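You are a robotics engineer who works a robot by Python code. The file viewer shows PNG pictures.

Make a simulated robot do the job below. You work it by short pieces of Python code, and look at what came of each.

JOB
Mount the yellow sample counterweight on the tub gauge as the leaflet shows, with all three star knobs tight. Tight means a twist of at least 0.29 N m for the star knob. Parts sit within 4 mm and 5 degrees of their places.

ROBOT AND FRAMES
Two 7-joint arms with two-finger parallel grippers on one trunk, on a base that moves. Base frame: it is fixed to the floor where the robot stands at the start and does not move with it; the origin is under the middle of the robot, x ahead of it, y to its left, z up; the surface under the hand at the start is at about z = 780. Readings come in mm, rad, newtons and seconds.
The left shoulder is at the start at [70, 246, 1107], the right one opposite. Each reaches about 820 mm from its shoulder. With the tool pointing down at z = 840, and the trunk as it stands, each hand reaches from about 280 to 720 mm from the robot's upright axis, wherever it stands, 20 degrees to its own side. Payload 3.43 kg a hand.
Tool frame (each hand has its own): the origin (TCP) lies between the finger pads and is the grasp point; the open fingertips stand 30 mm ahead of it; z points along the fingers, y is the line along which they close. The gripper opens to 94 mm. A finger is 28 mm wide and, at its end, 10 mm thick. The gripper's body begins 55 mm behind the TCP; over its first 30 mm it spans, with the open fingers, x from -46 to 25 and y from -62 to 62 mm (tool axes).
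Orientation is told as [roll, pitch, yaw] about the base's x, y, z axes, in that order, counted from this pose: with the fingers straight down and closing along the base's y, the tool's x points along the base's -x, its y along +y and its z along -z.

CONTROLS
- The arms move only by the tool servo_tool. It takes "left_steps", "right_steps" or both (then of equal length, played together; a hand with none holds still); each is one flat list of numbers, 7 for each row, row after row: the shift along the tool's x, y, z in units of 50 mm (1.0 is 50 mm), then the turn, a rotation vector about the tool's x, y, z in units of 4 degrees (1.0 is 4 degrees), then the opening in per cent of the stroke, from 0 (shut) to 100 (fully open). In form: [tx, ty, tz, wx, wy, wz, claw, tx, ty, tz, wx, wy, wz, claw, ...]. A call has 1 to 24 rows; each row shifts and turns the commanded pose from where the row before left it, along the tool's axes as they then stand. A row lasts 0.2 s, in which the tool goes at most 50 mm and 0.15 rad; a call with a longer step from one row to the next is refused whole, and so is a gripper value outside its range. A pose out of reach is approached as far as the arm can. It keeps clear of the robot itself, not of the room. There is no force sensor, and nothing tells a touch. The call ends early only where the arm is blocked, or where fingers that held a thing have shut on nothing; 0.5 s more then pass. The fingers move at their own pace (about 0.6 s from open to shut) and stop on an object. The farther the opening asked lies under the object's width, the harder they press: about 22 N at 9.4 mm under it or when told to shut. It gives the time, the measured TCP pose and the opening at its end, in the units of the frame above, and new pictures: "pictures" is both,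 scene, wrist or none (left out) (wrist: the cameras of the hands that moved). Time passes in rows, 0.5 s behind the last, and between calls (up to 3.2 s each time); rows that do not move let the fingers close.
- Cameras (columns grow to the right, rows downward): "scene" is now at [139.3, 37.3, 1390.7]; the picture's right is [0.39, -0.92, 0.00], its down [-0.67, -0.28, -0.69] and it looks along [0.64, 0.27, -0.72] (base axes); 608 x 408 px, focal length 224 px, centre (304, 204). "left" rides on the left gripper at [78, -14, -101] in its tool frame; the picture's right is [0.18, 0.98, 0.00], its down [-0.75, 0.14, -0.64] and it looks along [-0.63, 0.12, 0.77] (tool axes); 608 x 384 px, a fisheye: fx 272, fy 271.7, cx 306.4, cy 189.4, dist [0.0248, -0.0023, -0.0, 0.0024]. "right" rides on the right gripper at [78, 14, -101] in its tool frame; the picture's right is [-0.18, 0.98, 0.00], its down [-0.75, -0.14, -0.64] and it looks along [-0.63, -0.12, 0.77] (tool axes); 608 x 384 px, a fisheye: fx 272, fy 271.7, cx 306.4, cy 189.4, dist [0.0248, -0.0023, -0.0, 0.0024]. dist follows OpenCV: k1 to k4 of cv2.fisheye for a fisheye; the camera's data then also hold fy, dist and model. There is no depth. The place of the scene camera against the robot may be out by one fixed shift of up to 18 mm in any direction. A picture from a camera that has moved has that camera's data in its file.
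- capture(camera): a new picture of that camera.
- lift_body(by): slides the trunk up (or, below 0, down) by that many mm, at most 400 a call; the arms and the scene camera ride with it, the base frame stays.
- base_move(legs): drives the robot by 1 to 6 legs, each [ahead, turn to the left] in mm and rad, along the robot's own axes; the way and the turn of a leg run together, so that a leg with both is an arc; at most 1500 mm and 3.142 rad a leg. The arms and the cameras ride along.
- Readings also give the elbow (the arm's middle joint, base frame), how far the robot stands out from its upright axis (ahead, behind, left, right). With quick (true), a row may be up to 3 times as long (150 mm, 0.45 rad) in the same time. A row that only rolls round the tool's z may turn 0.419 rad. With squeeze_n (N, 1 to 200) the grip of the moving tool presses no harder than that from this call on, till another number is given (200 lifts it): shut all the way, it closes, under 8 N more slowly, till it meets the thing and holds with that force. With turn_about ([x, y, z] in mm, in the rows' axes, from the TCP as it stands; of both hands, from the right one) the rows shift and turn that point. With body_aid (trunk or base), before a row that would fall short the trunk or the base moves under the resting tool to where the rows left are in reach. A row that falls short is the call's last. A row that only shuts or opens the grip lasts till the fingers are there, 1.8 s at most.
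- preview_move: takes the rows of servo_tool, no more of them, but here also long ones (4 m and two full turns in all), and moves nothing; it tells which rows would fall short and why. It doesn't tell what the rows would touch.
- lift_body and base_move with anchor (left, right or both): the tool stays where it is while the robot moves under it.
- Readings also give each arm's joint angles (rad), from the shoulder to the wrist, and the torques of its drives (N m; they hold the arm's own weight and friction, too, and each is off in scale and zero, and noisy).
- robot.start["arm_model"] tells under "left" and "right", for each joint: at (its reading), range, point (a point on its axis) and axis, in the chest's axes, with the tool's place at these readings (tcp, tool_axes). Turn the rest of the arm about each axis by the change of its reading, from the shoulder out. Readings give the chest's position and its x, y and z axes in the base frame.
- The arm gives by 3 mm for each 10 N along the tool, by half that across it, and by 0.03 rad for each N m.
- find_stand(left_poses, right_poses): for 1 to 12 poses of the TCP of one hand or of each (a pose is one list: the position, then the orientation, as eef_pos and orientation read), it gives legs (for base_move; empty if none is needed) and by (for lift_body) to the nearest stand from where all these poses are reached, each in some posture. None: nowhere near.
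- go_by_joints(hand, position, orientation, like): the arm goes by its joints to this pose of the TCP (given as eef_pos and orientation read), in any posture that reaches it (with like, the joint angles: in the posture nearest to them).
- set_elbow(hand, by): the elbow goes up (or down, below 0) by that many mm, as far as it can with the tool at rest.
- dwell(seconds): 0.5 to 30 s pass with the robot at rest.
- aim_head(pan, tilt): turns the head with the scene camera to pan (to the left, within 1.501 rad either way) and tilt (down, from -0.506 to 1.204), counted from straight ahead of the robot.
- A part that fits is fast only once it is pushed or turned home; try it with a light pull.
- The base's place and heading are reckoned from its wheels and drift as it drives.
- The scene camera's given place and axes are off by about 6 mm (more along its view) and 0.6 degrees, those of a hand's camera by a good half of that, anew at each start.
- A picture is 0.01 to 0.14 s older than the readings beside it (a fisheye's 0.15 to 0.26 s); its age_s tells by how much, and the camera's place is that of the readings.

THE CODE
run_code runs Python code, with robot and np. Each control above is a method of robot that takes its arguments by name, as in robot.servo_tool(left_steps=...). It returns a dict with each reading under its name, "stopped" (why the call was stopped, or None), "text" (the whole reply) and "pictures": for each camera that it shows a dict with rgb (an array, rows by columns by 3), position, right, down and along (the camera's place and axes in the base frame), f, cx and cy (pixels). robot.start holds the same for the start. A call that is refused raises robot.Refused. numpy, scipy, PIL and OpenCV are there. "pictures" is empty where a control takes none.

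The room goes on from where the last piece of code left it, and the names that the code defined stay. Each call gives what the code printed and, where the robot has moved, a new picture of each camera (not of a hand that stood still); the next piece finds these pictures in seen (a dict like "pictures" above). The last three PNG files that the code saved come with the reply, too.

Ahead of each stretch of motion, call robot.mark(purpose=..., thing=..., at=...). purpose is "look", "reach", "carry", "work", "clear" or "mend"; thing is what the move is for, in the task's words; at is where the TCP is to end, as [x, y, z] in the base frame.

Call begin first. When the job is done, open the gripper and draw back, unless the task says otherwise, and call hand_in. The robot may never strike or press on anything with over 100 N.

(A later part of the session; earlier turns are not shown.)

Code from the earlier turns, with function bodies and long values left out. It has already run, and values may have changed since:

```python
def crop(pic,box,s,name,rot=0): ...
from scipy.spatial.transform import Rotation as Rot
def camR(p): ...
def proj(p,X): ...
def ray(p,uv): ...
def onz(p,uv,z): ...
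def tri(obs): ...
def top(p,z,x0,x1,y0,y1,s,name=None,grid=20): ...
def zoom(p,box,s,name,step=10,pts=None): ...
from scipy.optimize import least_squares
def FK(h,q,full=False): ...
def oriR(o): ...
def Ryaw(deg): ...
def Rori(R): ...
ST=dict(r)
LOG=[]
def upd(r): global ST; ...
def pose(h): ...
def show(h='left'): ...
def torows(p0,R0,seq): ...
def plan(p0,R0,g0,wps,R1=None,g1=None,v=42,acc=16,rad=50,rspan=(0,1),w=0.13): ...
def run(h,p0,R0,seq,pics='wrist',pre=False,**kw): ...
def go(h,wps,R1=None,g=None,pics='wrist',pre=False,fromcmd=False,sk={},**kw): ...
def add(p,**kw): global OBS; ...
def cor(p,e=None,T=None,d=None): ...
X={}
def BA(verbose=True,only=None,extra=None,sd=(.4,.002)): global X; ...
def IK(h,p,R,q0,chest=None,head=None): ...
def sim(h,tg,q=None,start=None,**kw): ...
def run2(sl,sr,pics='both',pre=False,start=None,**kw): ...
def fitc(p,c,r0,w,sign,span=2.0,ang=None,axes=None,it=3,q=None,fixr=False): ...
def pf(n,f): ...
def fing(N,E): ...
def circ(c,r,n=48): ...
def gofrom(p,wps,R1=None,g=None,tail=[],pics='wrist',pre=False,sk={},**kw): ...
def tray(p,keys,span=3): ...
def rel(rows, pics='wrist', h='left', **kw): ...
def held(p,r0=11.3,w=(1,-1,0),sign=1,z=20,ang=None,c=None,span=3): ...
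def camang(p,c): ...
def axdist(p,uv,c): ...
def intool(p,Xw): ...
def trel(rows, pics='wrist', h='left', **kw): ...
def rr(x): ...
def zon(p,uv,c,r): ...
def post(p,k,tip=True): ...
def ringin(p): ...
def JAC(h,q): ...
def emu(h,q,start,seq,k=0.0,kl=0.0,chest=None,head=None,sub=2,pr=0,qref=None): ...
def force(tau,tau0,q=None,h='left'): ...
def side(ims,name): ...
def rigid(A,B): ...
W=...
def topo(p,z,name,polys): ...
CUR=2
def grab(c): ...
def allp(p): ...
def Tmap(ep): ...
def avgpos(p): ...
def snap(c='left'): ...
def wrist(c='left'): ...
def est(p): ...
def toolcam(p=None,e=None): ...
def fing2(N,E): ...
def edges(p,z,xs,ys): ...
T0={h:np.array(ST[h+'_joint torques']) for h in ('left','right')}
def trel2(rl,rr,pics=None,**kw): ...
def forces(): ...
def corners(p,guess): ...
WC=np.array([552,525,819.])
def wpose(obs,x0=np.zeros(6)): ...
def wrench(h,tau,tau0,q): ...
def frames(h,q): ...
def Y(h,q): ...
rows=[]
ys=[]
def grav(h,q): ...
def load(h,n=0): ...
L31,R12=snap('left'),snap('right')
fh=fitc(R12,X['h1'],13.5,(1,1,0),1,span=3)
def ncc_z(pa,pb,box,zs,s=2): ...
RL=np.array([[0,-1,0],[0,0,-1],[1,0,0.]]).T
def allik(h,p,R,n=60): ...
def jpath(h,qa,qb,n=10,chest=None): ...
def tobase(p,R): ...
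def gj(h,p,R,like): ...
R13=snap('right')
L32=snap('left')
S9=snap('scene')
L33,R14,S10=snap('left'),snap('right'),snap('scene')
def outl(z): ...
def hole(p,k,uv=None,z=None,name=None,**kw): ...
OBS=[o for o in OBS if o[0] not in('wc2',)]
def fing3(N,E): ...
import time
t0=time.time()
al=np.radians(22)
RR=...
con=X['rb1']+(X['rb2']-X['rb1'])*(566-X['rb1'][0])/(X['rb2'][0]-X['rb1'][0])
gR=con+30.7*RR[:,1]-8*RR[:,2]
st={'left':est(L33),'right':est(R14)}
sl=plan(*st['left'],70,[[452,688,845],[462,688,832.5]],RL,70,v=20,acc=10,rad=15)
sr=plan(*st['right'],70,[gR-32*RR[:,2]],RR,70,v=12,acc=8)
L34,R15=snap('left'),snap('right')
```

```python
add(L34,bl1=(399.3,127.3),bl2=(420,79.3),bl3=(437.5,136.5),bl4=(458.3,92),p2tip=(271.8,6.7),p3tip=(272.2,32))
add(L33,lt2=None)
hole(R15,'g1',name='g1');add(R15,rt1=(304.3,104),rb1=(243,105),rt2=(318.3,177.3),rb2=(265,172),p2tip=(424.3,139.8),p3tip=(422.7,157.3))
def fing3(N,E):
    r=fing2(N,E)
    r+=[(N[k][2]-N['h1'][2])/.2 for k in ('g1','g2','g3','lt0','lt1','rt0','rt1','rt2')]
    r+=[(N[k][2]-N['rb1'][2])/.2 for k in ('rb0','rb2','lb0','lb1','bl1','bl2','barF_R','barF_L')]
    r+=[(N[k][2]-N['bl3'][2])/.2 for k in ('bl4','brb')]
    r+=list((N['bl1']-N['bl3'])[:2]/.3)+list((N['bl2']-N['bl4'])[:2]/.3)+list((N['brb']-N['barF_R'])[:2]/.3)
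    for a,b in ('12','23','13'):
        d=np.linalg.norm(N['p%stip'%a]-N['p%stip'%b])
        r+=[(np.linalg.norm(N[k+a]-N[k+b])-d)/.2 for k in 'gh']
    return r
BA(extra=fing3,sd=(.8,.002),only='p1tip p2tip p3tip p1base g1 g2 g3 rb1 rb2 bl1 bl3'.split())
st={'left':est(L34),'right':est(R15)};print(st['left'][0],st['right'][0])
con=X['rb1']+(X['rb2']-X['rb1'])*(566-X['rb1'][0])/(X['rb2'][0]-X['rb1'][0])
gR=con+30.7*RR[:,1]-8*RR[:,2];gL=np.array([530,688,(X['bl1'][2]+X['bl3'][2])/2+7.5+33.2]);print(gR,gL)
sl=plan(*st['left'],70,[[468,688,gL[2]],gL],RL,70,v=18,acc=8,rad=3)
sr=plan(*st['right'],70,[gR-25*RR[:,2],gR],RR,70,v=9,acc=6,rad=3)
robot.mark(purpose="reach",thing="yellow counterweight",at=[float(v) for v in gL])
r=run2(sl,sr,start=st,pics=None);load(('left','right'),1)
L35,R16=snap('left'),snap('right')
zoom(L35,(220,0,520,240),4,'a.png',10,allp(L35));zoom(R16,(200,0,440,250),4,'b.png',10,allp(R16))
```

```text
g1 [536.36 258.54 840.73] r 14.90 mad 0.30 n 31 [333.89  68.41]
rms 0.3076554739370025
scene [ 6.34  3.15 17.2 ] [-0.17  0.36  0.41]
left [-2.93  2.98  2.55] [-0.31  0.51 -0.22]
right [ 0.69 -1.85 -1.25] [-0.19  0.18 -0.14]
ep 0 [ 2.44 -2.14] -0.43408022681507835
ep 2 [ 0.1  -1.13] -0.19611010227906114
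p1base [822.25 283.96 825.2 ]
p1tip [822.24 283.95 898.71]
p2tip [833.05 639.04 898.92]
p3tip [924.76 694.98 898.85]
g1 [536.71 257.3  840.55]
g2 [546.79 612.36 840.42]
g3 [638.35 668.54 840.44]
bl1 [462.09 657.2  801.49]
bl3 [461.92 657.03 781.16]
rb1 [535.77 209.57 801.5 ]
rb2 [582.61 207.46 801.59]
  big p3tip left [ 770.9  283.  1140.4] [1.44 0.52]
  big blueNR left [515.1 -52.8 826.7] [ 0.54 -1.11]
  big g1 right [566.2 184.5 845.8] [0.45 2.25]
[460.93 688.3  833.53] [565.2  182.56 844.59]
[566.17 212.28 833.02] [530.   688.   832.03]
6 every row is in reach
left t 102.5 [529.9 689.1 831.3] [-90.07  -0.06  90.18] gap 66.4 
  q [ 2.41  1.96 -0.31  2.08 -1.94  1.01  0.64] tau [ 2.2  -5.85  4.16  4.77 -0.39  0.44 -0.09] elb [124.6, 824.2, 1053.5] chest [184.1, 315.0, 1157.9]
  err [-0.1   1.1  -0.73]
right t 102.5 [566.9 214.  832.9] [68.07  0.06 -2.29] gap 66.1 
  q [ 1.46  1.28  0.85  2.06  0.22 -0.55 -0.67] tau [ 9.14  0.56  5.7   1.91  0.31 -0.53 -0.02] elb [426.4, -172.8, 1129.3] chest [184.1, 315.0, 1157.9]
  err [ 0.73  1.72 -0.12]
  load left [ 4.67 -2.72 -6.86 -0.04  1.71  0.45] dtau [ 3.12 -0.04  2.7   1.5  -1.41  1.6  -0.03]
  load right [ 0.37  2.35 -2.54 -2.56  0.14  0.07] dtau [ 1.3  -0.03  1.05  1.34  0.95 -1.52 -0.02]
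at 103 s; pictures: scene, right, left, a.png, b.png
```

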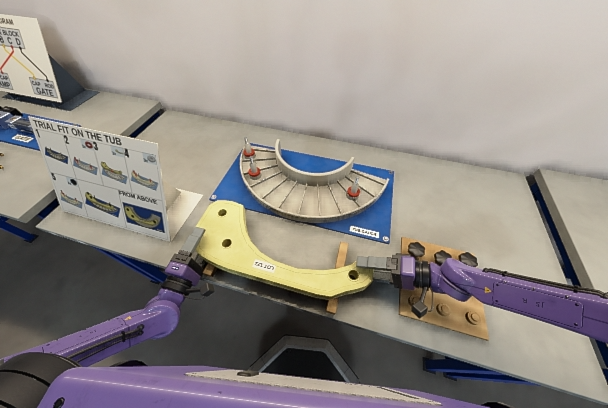

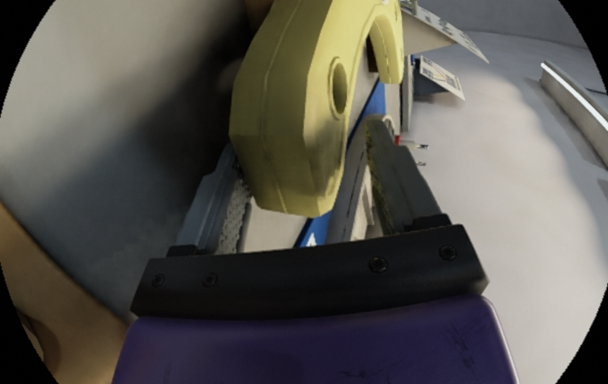

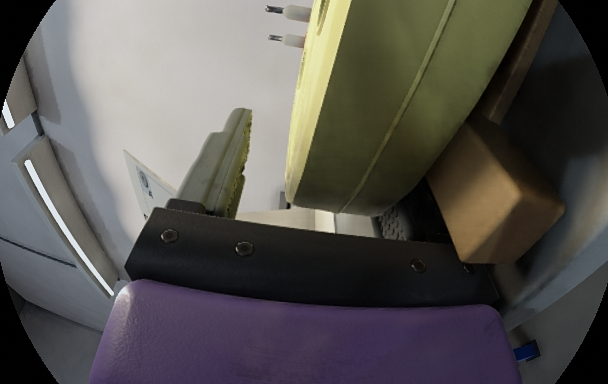

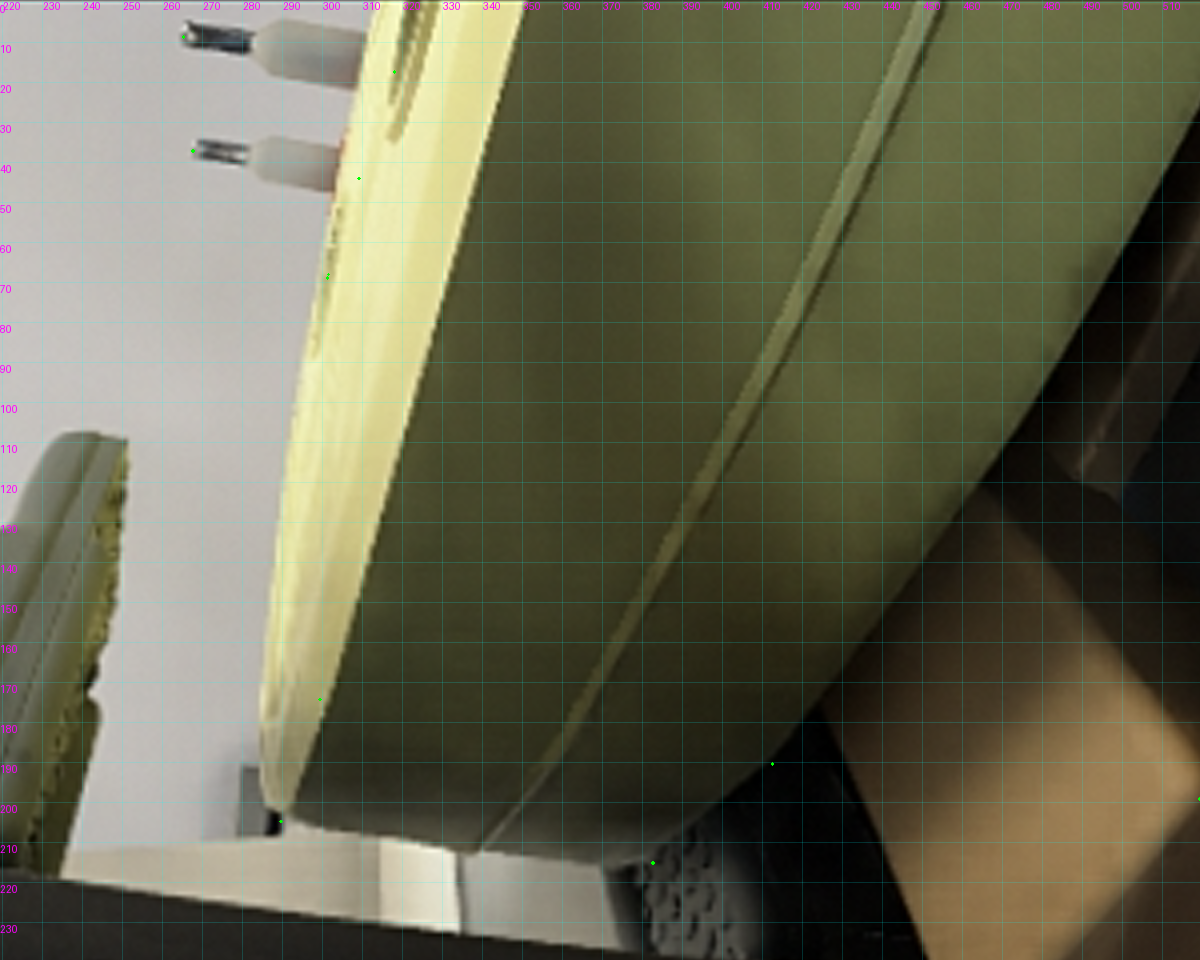

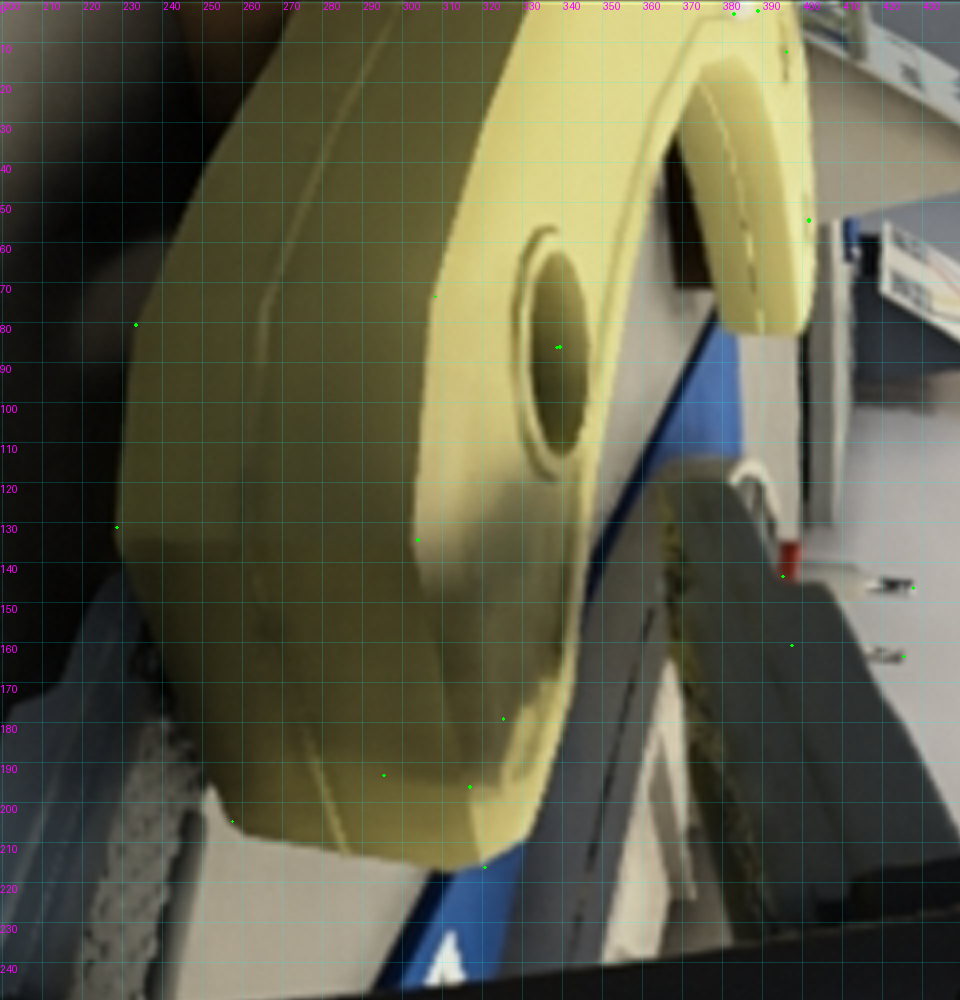

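```python
for hi,h in enumerate(T0):
    for l in LOG:
        if l['time_s']>90:
            O=np.zeros((7,14));O[:,7*hi:7*hi+7]=np.eye(7);rows.append(np.c_[Y(h,l[h+'_joint angles']),O]);ys.append(l[h+'_joint torques'])
th=np.linalg.lstsq(np.vstack(rows),np.concatenate(ys),rcond=None)[0];print(th[:5]);load(('left','right'))
add(R15,g1=(335.5,72));add(R16,g1=(339.2,87.5),rt1=(302.8,134.5),rb1=(228.3,134),rt2=(320,216.3),rb2=(258.5,207),p2tip=(427.6,146),p3tip=(425.3,163.8))
add(L35,p2tip=(265.7,8.2),p3tip=(268,36.7))
def wrel2(dl,dr,g=(0,0),rl=None,rr=None,**kw):
    out=[]
    for h,d,rv,gg in (('left',dl,rl,g[0]),('right',dr,rr,g[1])):
        R=Tmap(CUR)[0]@pose(h)[1];rows_=[]
        for i,v in enumerate(d):
            w=np.zeros(3) if rv is None else np.array(rv[i],float)
            rows_.append((*(R.T@np.array(v,float)),*(R.T@w),gg[i] if np.ndim(gg) else gg));R=Rot.from_rotvec(np.radians(w)).as_matrix()@R
        out.append(rows_)
    trel2(*out,**kw)
robot.mark(purpose="carry",thing="yellow counterweight",at=[816,715,855])
wrel2([(0,0,0),(0,0,3),(0,0,3)],[(0,0,0),(0,0,5),(0,0,4)]);load(('left','right'),2)
L36,R17,S11=snap('left'),snap('right'),snap('scene')
zoom(L36,(220,0,520,240),4,'a.png',10);zoom(R17,(200,0,440,250),4,'b.png',10)
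```

```text
[0.72 0.61 2.19 1.08 0.53]
  load left [ 1.93 -1.27 -2.44  0.03 -0.38  0.24] dtau [-0.14 -0.66  0.09  0.18 -0.02  0.06  0.03]
  load right [ 0.12  0.72 -1.34  0.16  0.01  0.01] dtau [ 0.72  0.15  0.01  0.03  0.   -0.02 -0.01]
left t 104.6 [529.1 692.4 830.6] [-89.67  -0.23  90.13] gap 44.4 
  q [ 2.4   1.94 -0.3   2.09 -1.93  1.02  0.63] tau [10.78 -7.76 12.29 14.32 -3.15  2.97  0.34] elb [125.2, 823.9, 1056.3] chest [186.5, 315.5, 1159.4]
right t 104.6 [569.1 213.7 838.7] [68.75  0.4  -2.46] gap 51.7 
  q [ 1.48  1.3   0.84  2.07  0.22 -0.56 -0.65] tau [12.04 -0.55  9.84  5.65  0.59 -1.69 -0.15] elb [423.8, -174.0, 1130.1] chest [186.5, 315.5, 1159.4]
  load left [  0.17   4.02 -27.64   0.25  -0.03  -0.19] dtau [ 8.66 -1.12  7.88  9.45 -2.64  2.42  0.25]
  load right [ -0.36  -3.52 -10.29   0.17   0.12  -0.26] dtau [ 2.78 -1.21  4.12  3.23  0.36 -1.22 -0.21]
at 106 s; pictures: scene, right, left, a.png, b.png
```

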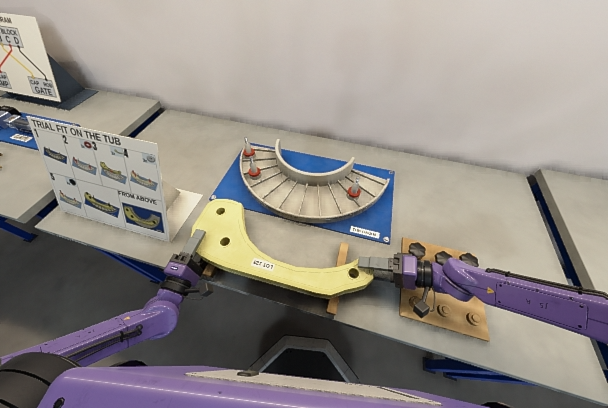

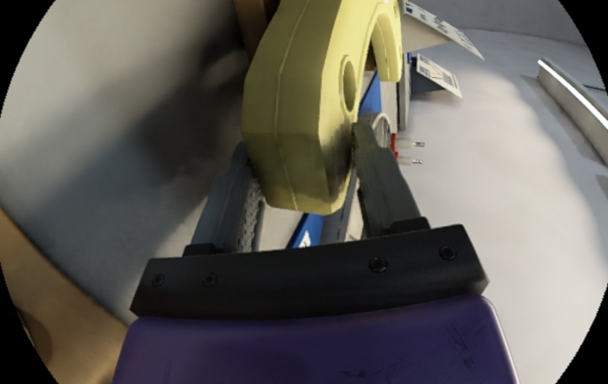

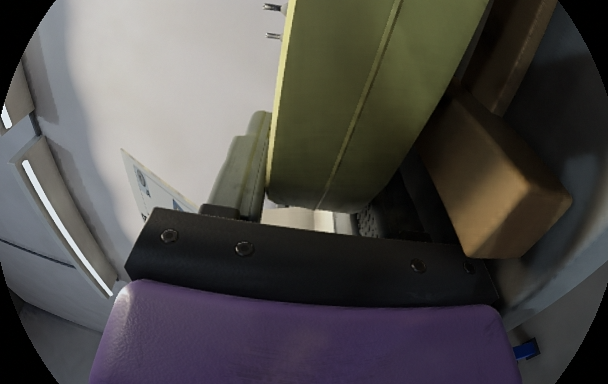

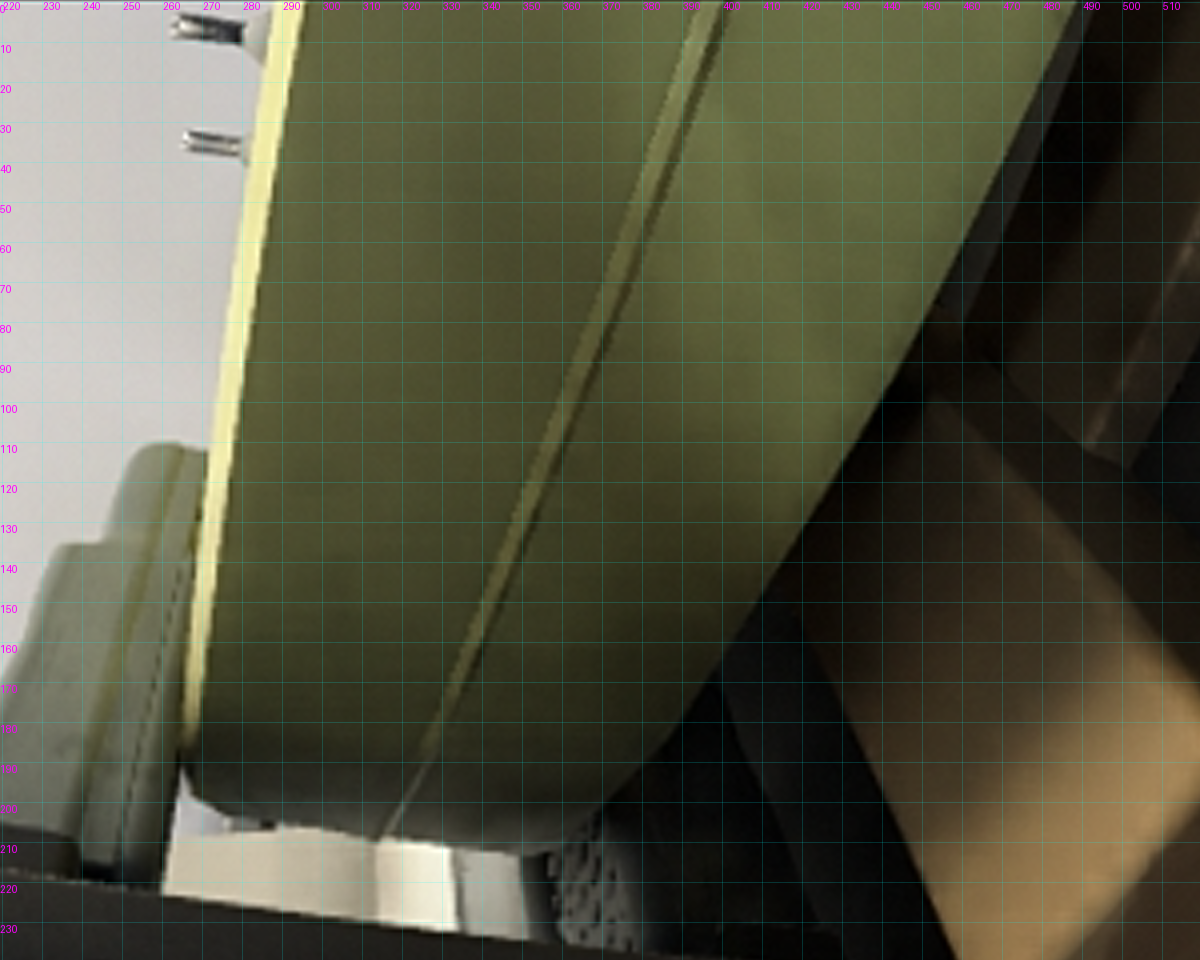

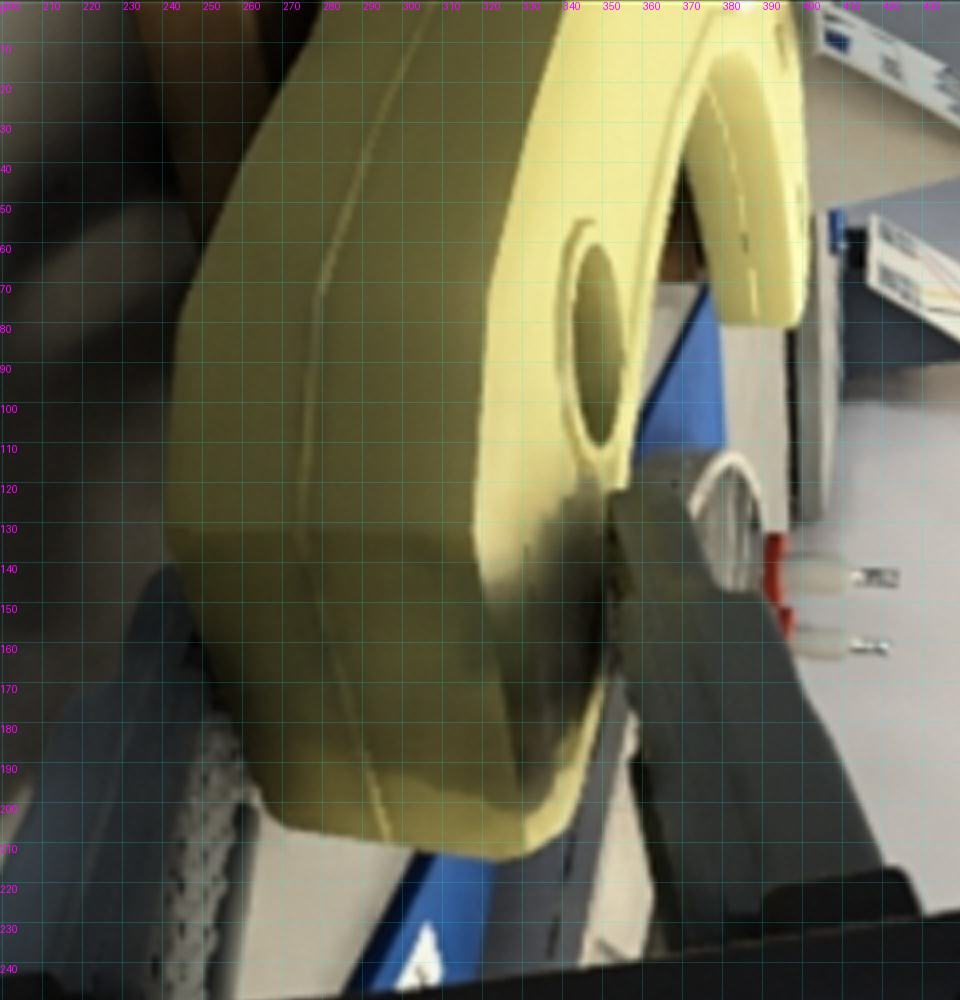

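```python
print([(l['left_finger_gap'],l['right_finger_gap'],l['left_eef_pos'][2]) for l in LOG[-3:]])
def locate(p,sd=(1.0,.002),**obs):
    def rs(d): return np.r_[np.concatenate([proj(cor(p,d=d),X[k])-uv for k,uv in obs.items()])/.4,d[:3]/sd[0],d[3:]/sd[1]]
    s=least_squares(rs,np.zeros(6),x_scale=[1,1,1,.002,.002,.002]);p['d']=s.x;print('loc',p['cam'],s.x[:3],np.degrees(s.x[3:]),(s.fun[:-6]*.4).round(1))
locate(R17,p2tip=(423.8,143.8),p3tip=(421.3,161.5));locate(L36,p2tip=(262.5,5.3),p3tip=(265,34.3))
S11['d']=S10['d']
ob=[(k,S11,hole(S11,k,z=850,uv=proj(cor(S11),X[k]+[0,2,9]))['uv']) for k in ('g1','g2','g3')]
RIN=dict(g1=(348.8,85.6),rt1=(317.8,133),rb1=(240.5,131),rt2=(330.7,213.5),rb2=(269,205.3))
ob+=[(k,R17,uv) for k,uv in RIN.items()]
x=wpose(ob)
def wapply(x,pts): return WC+Rot.from_rotvec(x[3:]).apply(np.array(pts,float)-WC)+x[:3]
pts=np.array([[495,650,801.5],[660,650,801.5],[560,688,801.5],[510,688,801.5],[566,208,801.5]]);print(wapply(x,pts)-pts)
print('left pad z',est(L36)[0][2]-22.2)
zoom(L36,(220,0,520,240),4,'a.png',10,proj(cor(L36),wapply(x,[X[k] for k in ('lt0','lt1','lb0','lb1','g2','g3')])))
```

```text
[(44.4, 51.7, 830.6), (44.4, 51.7, 830.4), (44.4, 51.7, 830.2)]
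loc right [ 0.24 -0.13  0.49] [ 0.06 -0.05 -0.02] [-0.2  0.3  0.5 -0.2]
loc left [-0.01  0.59 -0.5 ] [-0.01  0.04  0.05] [-0.   0.1  0.1  0.1]
g1 [539.46 259.11 850.  ] r 12.78 mad 0.19 n 72 [353.24 272.7 ]
g2 [547.25 614.21 850.  ] r 12.86 mad 0.19 n 72 [224.66 241.13]
g3 [638.13 670.35 850.  ] r 12.52 mad 0.22 n 72 [220.23 210.61]
shift [2.09 3.57 9.35] rot [-0.25 -0.    0.26] res [-0.6 -0.5 -0.3 -0.4 -0.4 -0.4 -1.  -0.2  0.2  0.4 -0.3  0.1  1.8  0.7 -1.2 -1.1]
[[ 1.52  3.23  8.79]
 [ 1.52  3.98  8.81]
 [ 1.35  3.53  8.63]
 [ 1.35  3.3   8.63]
 [ 3.53  3.56 10.76]]
left pad z 806.3035419614841
at 106 s; pictures: a.png
```

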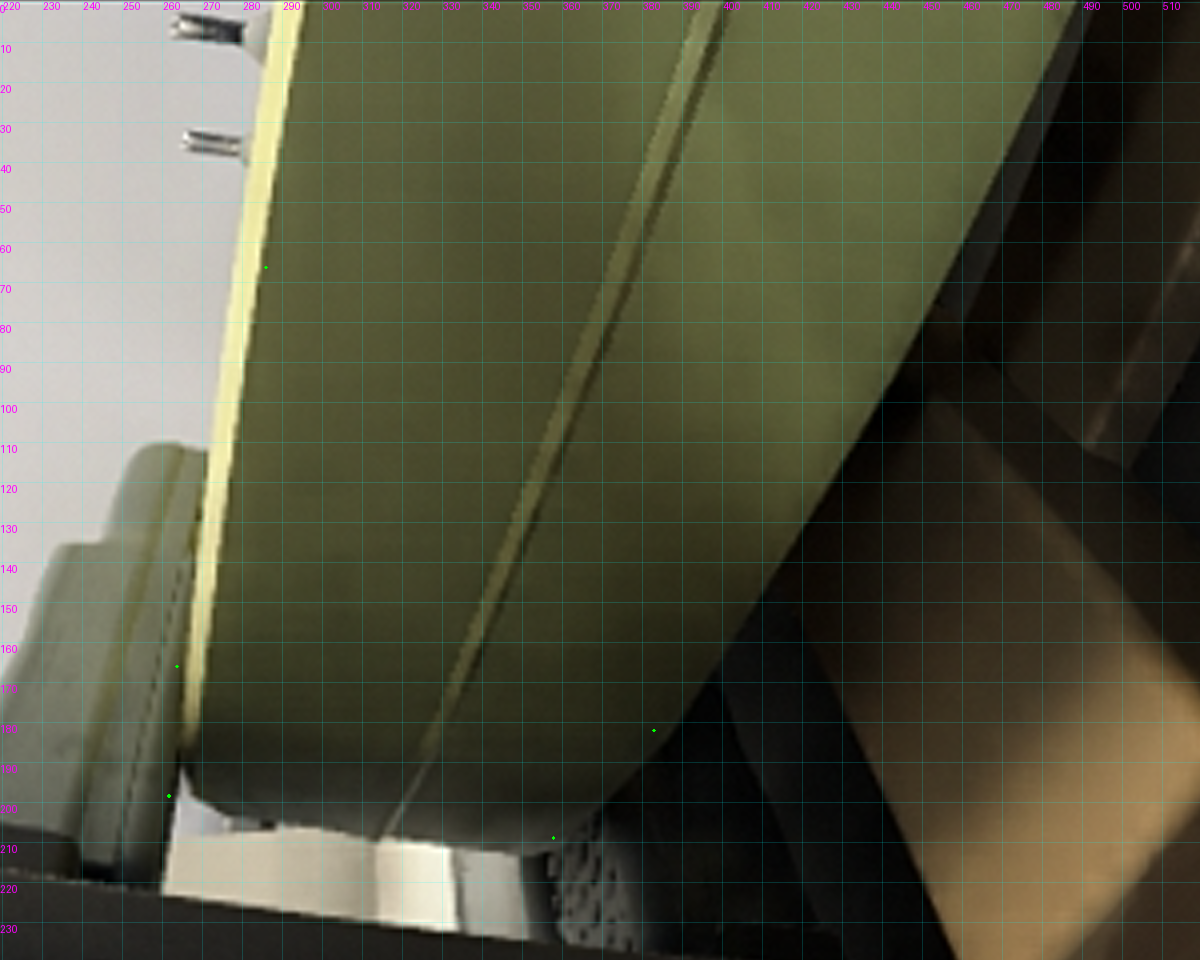

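```python
G=np.array([X['g%d'%i] for i in (1,2,3)]);PT=np.array([X['p%dtip'%i] for i in (1,2,3)])
D=PT-wapply(x,G);print(D)
th_,R_,t_,e=rigid(wapply(x,G)[:,:2],PT[:,:2]);print(np.degrees(th_))
st={'left':est(L36),'right':est(R17)};sq={}
for h,dz in (('left',110),('right',106)):
    p0,R0_=st[h];d=np.r_[R_@p0[:2]+t_-p0[:2],dz];print(h,d)
    base=plan(np.zeros(3),R0_,0,[[10,0,50],[70,5,108],[283,23,108]],v=18,acc=6,rad=60)
    sq[h]=[(p0+p*d/[283,23,108],R,0) for p,R,_ in base]
    emu(h,ST[h+'_joint angles'],st[h],sq[h],pr=4)
robot.mark(purpose="carry",thing="yellow counterweight",at=[float(sq['left'][-1][0][0]),float(sq['left'][-1][0][1]),856])
r=run2(sq['left'],sq['right'],start=st,pics=None);load(('left','right'),1)
L37,R18,S12=snap('left'),snap('right'),snap('scene')
zoom(L37,(220,0,608,300),3,'a.png',10,allp(L37));zoom(R18,(100,0,440,250),3.5,'b.png',10,allp(R18));zoom(S12,(200,100,420,250),5.5,'c.png',10,allp(S12))
```

```text
[[282.22  23.05  47.62]
 [284.57  23.04  49.53]
 [284.97  22.38  49.69]]
-0.3830426899584725
left [285.09  23.12 110.  ]
   [531. 691. 833.] [ 2.4   1.94 -0.31  2.09 -1.92  1.02  0.63] [ 128.  826. 1056.] 0.0
   [553. 692. 890.] [ 2.21  1.71 -0.05  2.24 -1.69  1.11  0.53] [ 164.  851. 1110.] 0.0
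   [609. 696. 931.] [ 2.16  1.44  0.13  2.24 -1.42  1.18  0.52] [ 231.  860. 1157.] 0.0
   [679. 702. 939.] [ 2.01  1.14  0.34  2.07 -1.24  1.25  0.62] [ 313.  844. 1188.] 0.0
   [750. 708. 939.] [ 1.91  0.93  0.46  1.84 -1.12  1.2   0.75] [ 369.  818. 1193.] 0.0
   [811. 713. 939.] [ 1.82  0.78  0.53  1.6  -1.03  1.1   0.89] [ 408.  791. 1187.] 0.0
   [815. 714. 939.] [ 1.82  0.77  0.53  1.58 -1.03  1.09  0.9 ] [ 410.  789. 1187.] 0.0
right [281.88  22.88 106.  ]
   [569. 212. 843.] [ 1.49  1.31  0.83  2.08  0.21 -0.56 -0.63] [ 422. -176. 1132.] 0.0
   [591. 213. 898.] [ 1.74  1.37  0.76  2.14  0.03 -0.59 -0.33] [ 409. -184. 1151.] 0.0
   [647. 218. 939.] [ 1.84  1.28  0.81  2.03  0.07 -0.67 -0.15] [ 433. -171. 1168.] 0.0
   [716. 223. 945.] [ 1.78  1.09  0.9   1.76  0.22 -0.8  -0.12] [ 478. -140. 1173.] 0.0
   [786. 229. 945.] [ 1.69  0.89  0.98  1.44  0.34 -0.96 -0.07] [ 519.  -98. 1166.] 0.0
   [846. 234. 945.] [ 1.6   0.7   1.03  1.07  0.44 -1.16  0.02] [ 550.  -49. 1150.] 0.0
   [850. 235. 945.] [ 1.59  0.68  1.04  1.04  0.44 -1.17  0.03] [ 552.  -45. 1148.] 0.0
22 every row is in reach
left t 110.4 [815.8 718.2 940.5] [-89.21  -0.46  90.18] gap 44.4 
  q [ 1.83  0.79  0.53  1.6  -1.02  1.08  0.88] tau [29.58 -6.41 18.6  -3.95 -2.78  3.38  0.31] elb [400.2, 792.3, 1191.0] chest [190.0, 316.7, 1158.8]
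  err [0.4  4.57 2.  ]
right t 110.4 [850.6 239.4 944.7] [69.27  0.92 -1.78] gap 51.5 
  q [ 1.6   0.67  1.02  1.04  0.48 -1.19  0.03] tau [23.55 -5.24 13.24 -1.15  2.12  0.12 -0.35] elb [551.4, -42.7, 1148.3] chest [190.0, 316.7, 1158.8]
  err [ 0.18  4.7  -0.65]
  load left [ -2.82   8.57 -23.16   0.38   0.72   0.08] dtau [14.79 -5.18 12.37 -1.4  -2.59  2.72  0.38]
  load right [ 0.14 -9.65 -9.73  0.54  0.41  0.23] dtau [ 5.79 -4.69  6.23  1.99  1.38  0.12 -0.31]
at 111 s; pictures: scene, right, left, a.png, b.png, c.png
```

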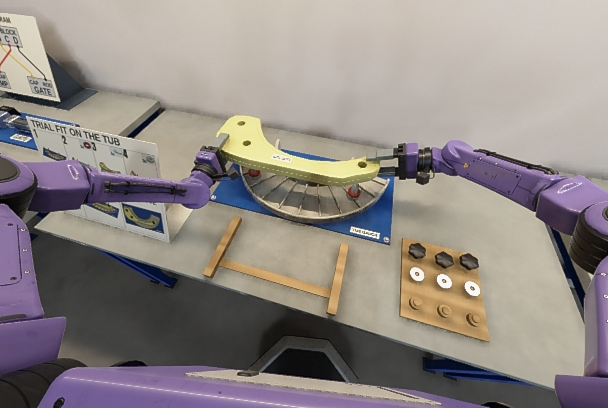

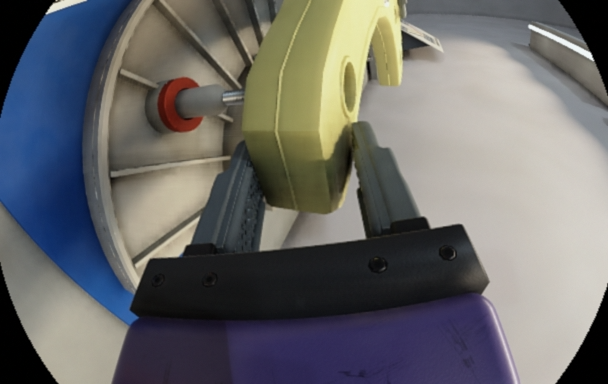

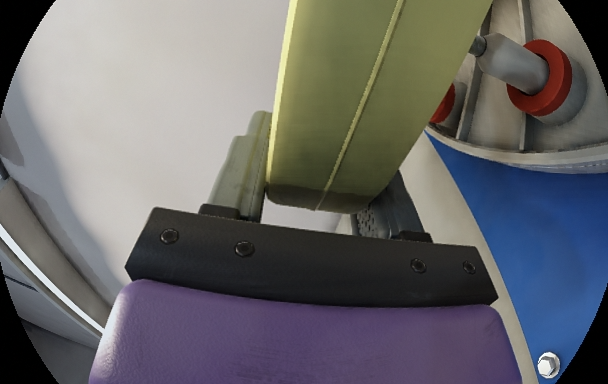

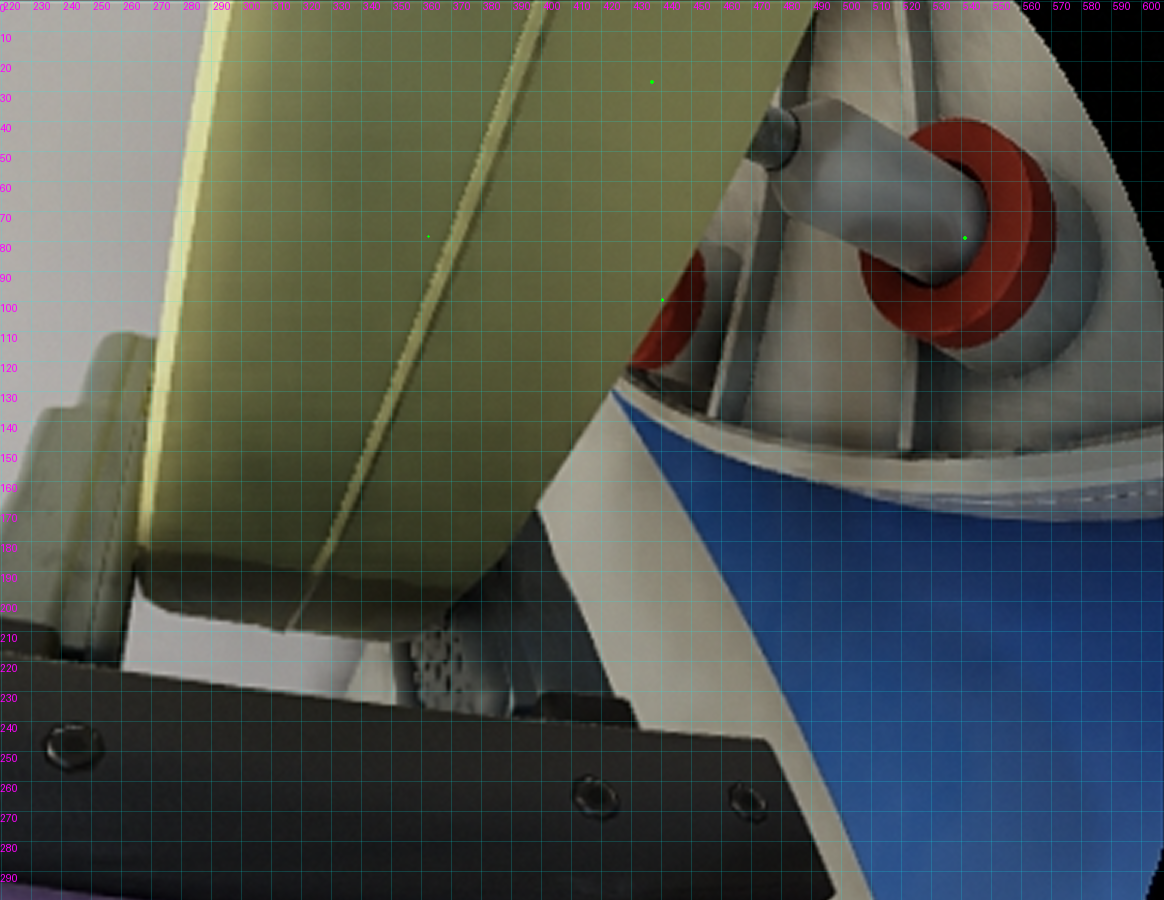

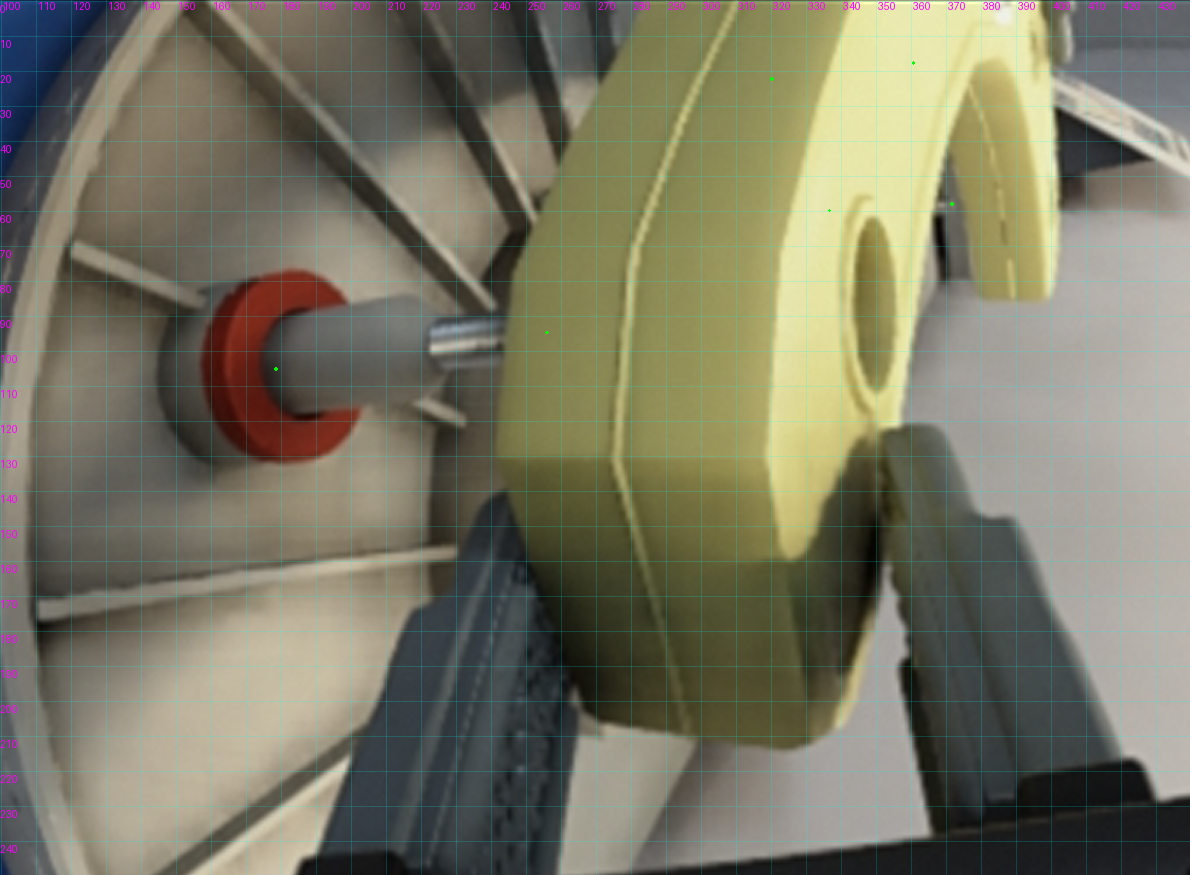

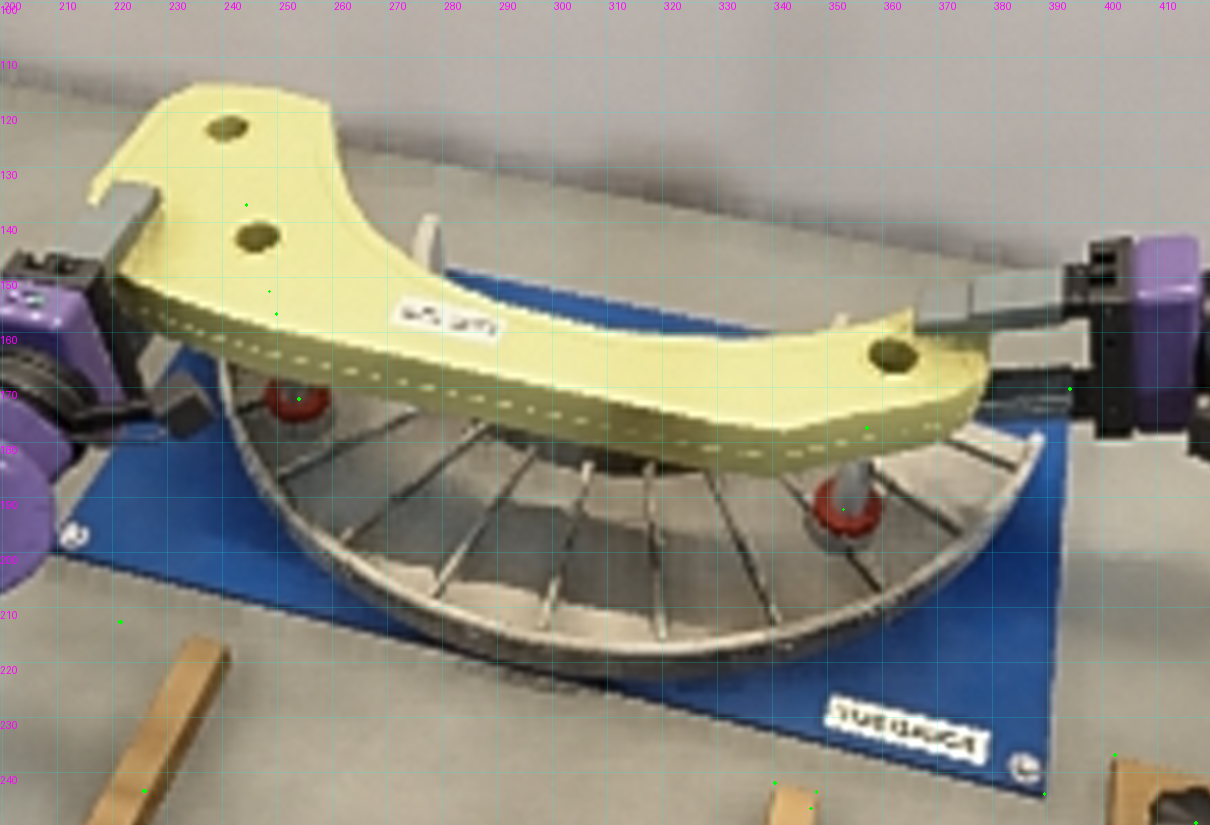

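```python
for i in '123': X['r%s'%i]=X['p%sbase'%i]+[0,0,10];X['s%s'%i]=X['p%stip'%i]-[0,0,26]
def ringfit(p,i,uv=None):
    c=X['r'+i] if uv is None else onz(cor(p),uv,X['r'+i][2]);a=camang(p,c)
    f=fitc(p,c,20.9,(1,-1,0),-1,ang=a+np.arange(-125,126,4),span=3);pf('ring'+i,f);print('   map',X['r'+i]);return f
fl=ringfit(L37,'2',(535,75));fr=ringfit(R18,'1',(183.5,104))
print('P2 sides',[axdist(L37,uv,X['p2tip']) for uv in [(510,38),(490,75.5),(530,50),(510,84.5)]])
print('P1 sides',[axdist(R18,uv,X['p1tip']) for uv in [(210,84.3),(210,115),(235,90.6),(235,104.3)]])
locate(L37,r2=fl['uv']);locate(R18,r1=fr['uv'])
locate(L35,p2tip=(265.7,8.2),p3tip=(268,36.7),bl2=(519.5,194.5));locate(R16,g1=(339.2,87.5),rt1=(302.8,134.5),rb1=(228.3,134),rt2=(320,216.3),rb2=(258.5,207),p2tip=(427.6,146),p3tip=(425.3,163.8))
# far tip of the weight, as seen before the lift
d=ray(cor(R16),(378.5,82.5));o=cor(R16)['position'];X['ftb']=o+d*(618-o[1])/d[1]
d=ray(cor(R16),(399,83));X['ftt']=o+d*(618-o[1])/d[1];print(X['ftb'],X['ftt'])
for k,uv in dict(g1=(339.2,87.5),rt1=(302.8,134.5),rb1=(228.3,134),rt2=(320,216.3),rb2=(258.5,207)).items():
    d=ray(cor(R16),uv);X[k+'_']=o+d*((X[k]-o)@d)
ow={k:fitc(S12,X[k],18.5,(0,0,1),-1,span=4)['uv'] for k in ('wL','wM','wR')}
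locate(S12,sd=(2,.005),**ow,blueNR=(389.3,244.3),r1=ringfit(S12,'1')['uv'],bl1=proj(cor(S12),X['bl1'])) if 0 else locate(S12,sd=(2,.005),**ow,blueNR=(389.3,244.3),r1=ringfit(S12,'1')['uv'])
ob=[(k,S12,hole(S12,k,z=957,uv=uv)['uv']) for k,uv in (('g1',(362,164.3)),('g2',(246.3,142.6)),('g3',(241,122.7)))]
ob+=[(k,R18,uv) for k,uv in dict(g1_=(349.6,86.3),rt1_=(318.6,131),rb1_=(241.2,129.8),rt2_=(331,212.3),rb2_=(269.5,204.8),ftb=(377.5,85),ftt=(398,85.6)).items()]
x=wpose(ob,np.array([286,27,117,0,0,0.]));print(PT-wapply(x,G))
print('left hand shift',est(L37)[0]-est(L35)[0],'needed',(PT-G)[1])
def outline_from(p,uvs,z): return np.array([onz(cor(p),uv,z) for uv in uvs])
BO=outline_from(L35,[(519,27),(500,60),(480,94),(464,120),(445,147),(424,176),(411,190),(393,207),(380,214)],801.5)
zoom(L37,(220,0,608,240),3.3,'a.png',10,np.vstack([proj(cor(L37),wapply(x,np.vstack([BO,BO+[-1.5,0,39]]))),fl['pts']]))
```

```text
ring2 [831.28 639.6  835.17] r 20.74 mad 0.09 n 61 [532.46  74.6 ]
   map [833.01 639.05 835.17]
ring1 [821.73 282.51 835.2 ] r 20.73 mad 0.11 n 55 [185.25 103.92]
   map [822.25 283.96 835.2 ]
P2 sides [np.float64(10.431017550942444), np.float64(-11.656369827855865), np.float64(10.475307753367096), np.float64(-11.404924665881712)]
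P1 sides [np.float64(-10.943198353676243), np.float64(10.511456272999116), np.float64(-4.051306804786667), np.float64(4.934424427740082)]
loc left [ 0.83 -0.47  0.78] [-0.03 -0.02  0.01] [-0.1 -0.1]
loc right [0.23 0.71 0.67] [ 0.03 -0.   -0.01] [ 0.1 -0. ]
loc left [-0.68  0.68  0.01] [-0.   -0.02  0.02] [-0.1  0.  -0.   0.1  0.   0. ]
loc right [-0.65 -0.02  0.36] [ 0.14  0.21 -0.03] [-0.6 -0.2  0.4  1.3  0.2 -1.2  0.5  0.8 -0.9 -1.2  0.1  0.5  0.2 -0.2]
[678.97 618.   799.19] [679.16 618.   838.21]
ring1 [816.16 282.8  835.2 ] r 20.02 mad 0.22 n 61 [353.57 191.73]
   map [822.25 283.96 835.2 ]
loc scene [-0.09  0.36  0.95] [ 0.11 -0.19 -0.08] [-0.1  0.  -0.2  0.   0.1  0.   0.3  0.4 -0.1 -0.6]
g1 [824.28 281.9  957.  ] r 12.72 mad 0.27 n 72 [361.88 164.28]
g2 [838.45 640.52 957.  ] r 12.40 mad 0.27 n 72 [246.4  142.65]
g3 [930.26 696.61 957.  ] r 12.48 mad 0.28 n 72 [240.86 122.84]
shift [286.9   29.16 118.11] rot [ 0.28  1.17 -0.43] res [-1.6  0.1 -0.9  0.2 -0.5  0.5 -0.2  0.3  0.3 -0.6  0.1  0.4  0.6  0.7 -1.3 -0.2  0.3  0.1  0.2  0.1]
[[  0.19  -2.53 -58.99]
 [ -1.75  -2.41 -60.12]
 [ -2.    -1.98 -58.6 ]]
left hand shift [287.54  26.85 109.79] needed [286.26  26.68  58.5 ]
at 111 s; pictures: a.png
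```

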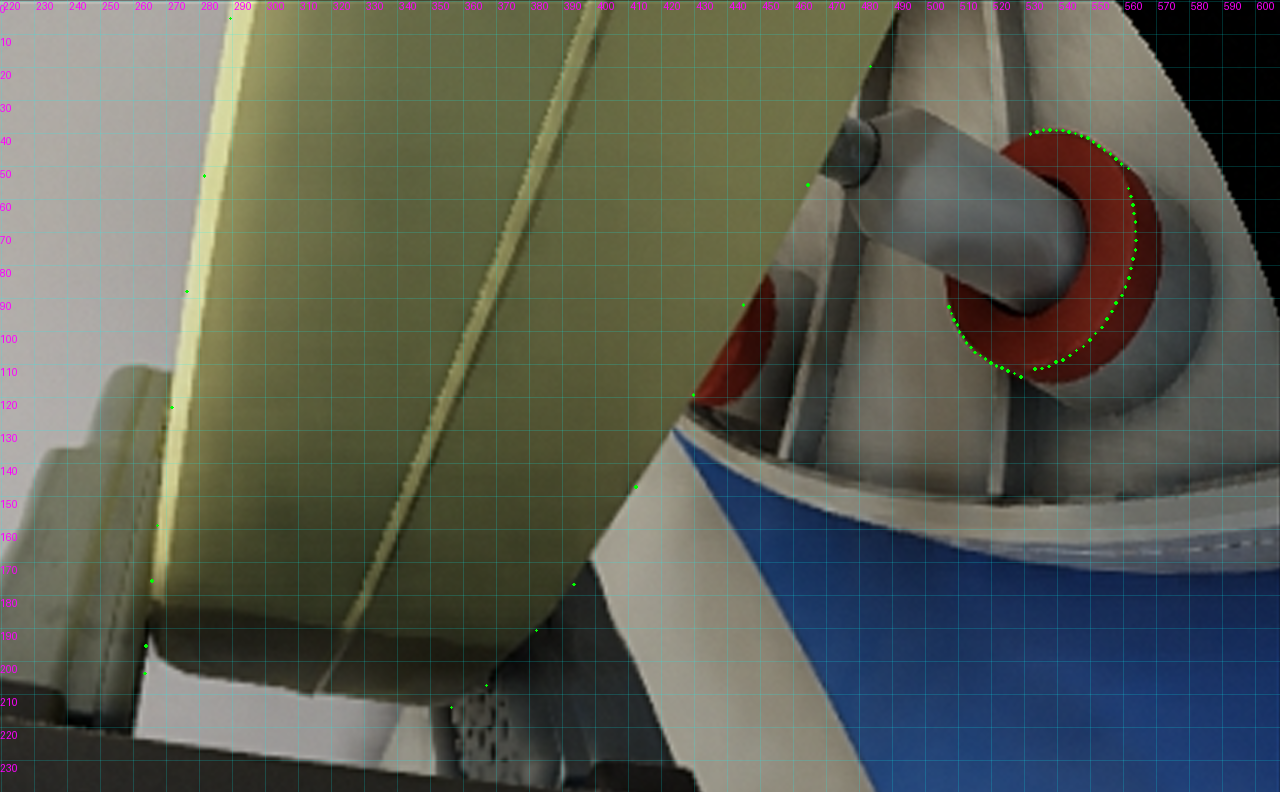

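```python
robot.mark(purpose="carry",thing="yellow counterweight",at=[815,715,857])
wrel2([(-1.2,-1,-5),(0,0,-12),(0,0,-12),(0,0,-9),(0,0,-4)],[(0,-2.3,-5),(0,0,-11),(0,0,-12),(0,0,-9),(0,0,-4)],rl=[(0,-.8,0)]+[(0,0,0)]*4,rr=[(0,-.9,0)]+[(0,0,0)]*4)
load(('left','right'),1)
L38,R19,S13=snap('left'),snap('right'),snap('scene')
fl=ringfit(L38,'2');fr=ringfit(R19,'1')
zoom(L38,(220,0,608,240),3.3,'a.png',10,np.vstack([allp(L38),fl['pts']]));zoom(R19,(130,0,420,230),4,'b.png',10,np.vstack([allp(R19),fr['pts']]));zoom(S13,(200,110,420,260),5.5,'c.png',10)
```

```text
left t 112.3 [813.6 715.7 898.8] [-89.9   -0.52  90.18] gap 44.4 
  q [ 1.7   0.72  0.55  1.5  -1.08  1.17  0.92] tau [30.63 -4.52 16.75 -5.01 -2.29  3.83  0.37] elb [420.2, 781.5, 1163.6] chest [189.7, 316.6, 1158.9]
right t 112.3 [850.  237.4 904.2] [68.93  0.06 -2.06] gap 51.7 
  q [ 1.5   0.63  1.03  0.96  0.5  -1.2  -0.05] tau [23.99 -4.05 12.15 -1.59  2.3  -0.28 -0.25] elb [554.5, -32.9, 1129.4] chest [189.7, 316.6, 1158.9]
  load left [ -0.34   6.86 -25.16   0.4    0.33  -0.14] dtau [15.18 -3.87 11.09 -2.08 -2.1   3.12  0.4 ]
  load right [-1.78 -6.64 -9.31  0.07  0.18 -0.23] dtau [ 5.82 -3.67  5.63  1.01  1.53 -0.09 -0.25]
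ring2 [830.15 638.24 835.17] r 20.70 mad 0.13 n 50 [476.93  50.95]
   map [833.01 639.05 835.17]
ring1 [821.6  283.48 835.2 ] r 20.74 mad 0.11 n 36 [227.7   94.01]
   map [822.25 283.96 835.2 ]
at 113 s; pictures: scene, right, left, a.png, b.png, c.png
```

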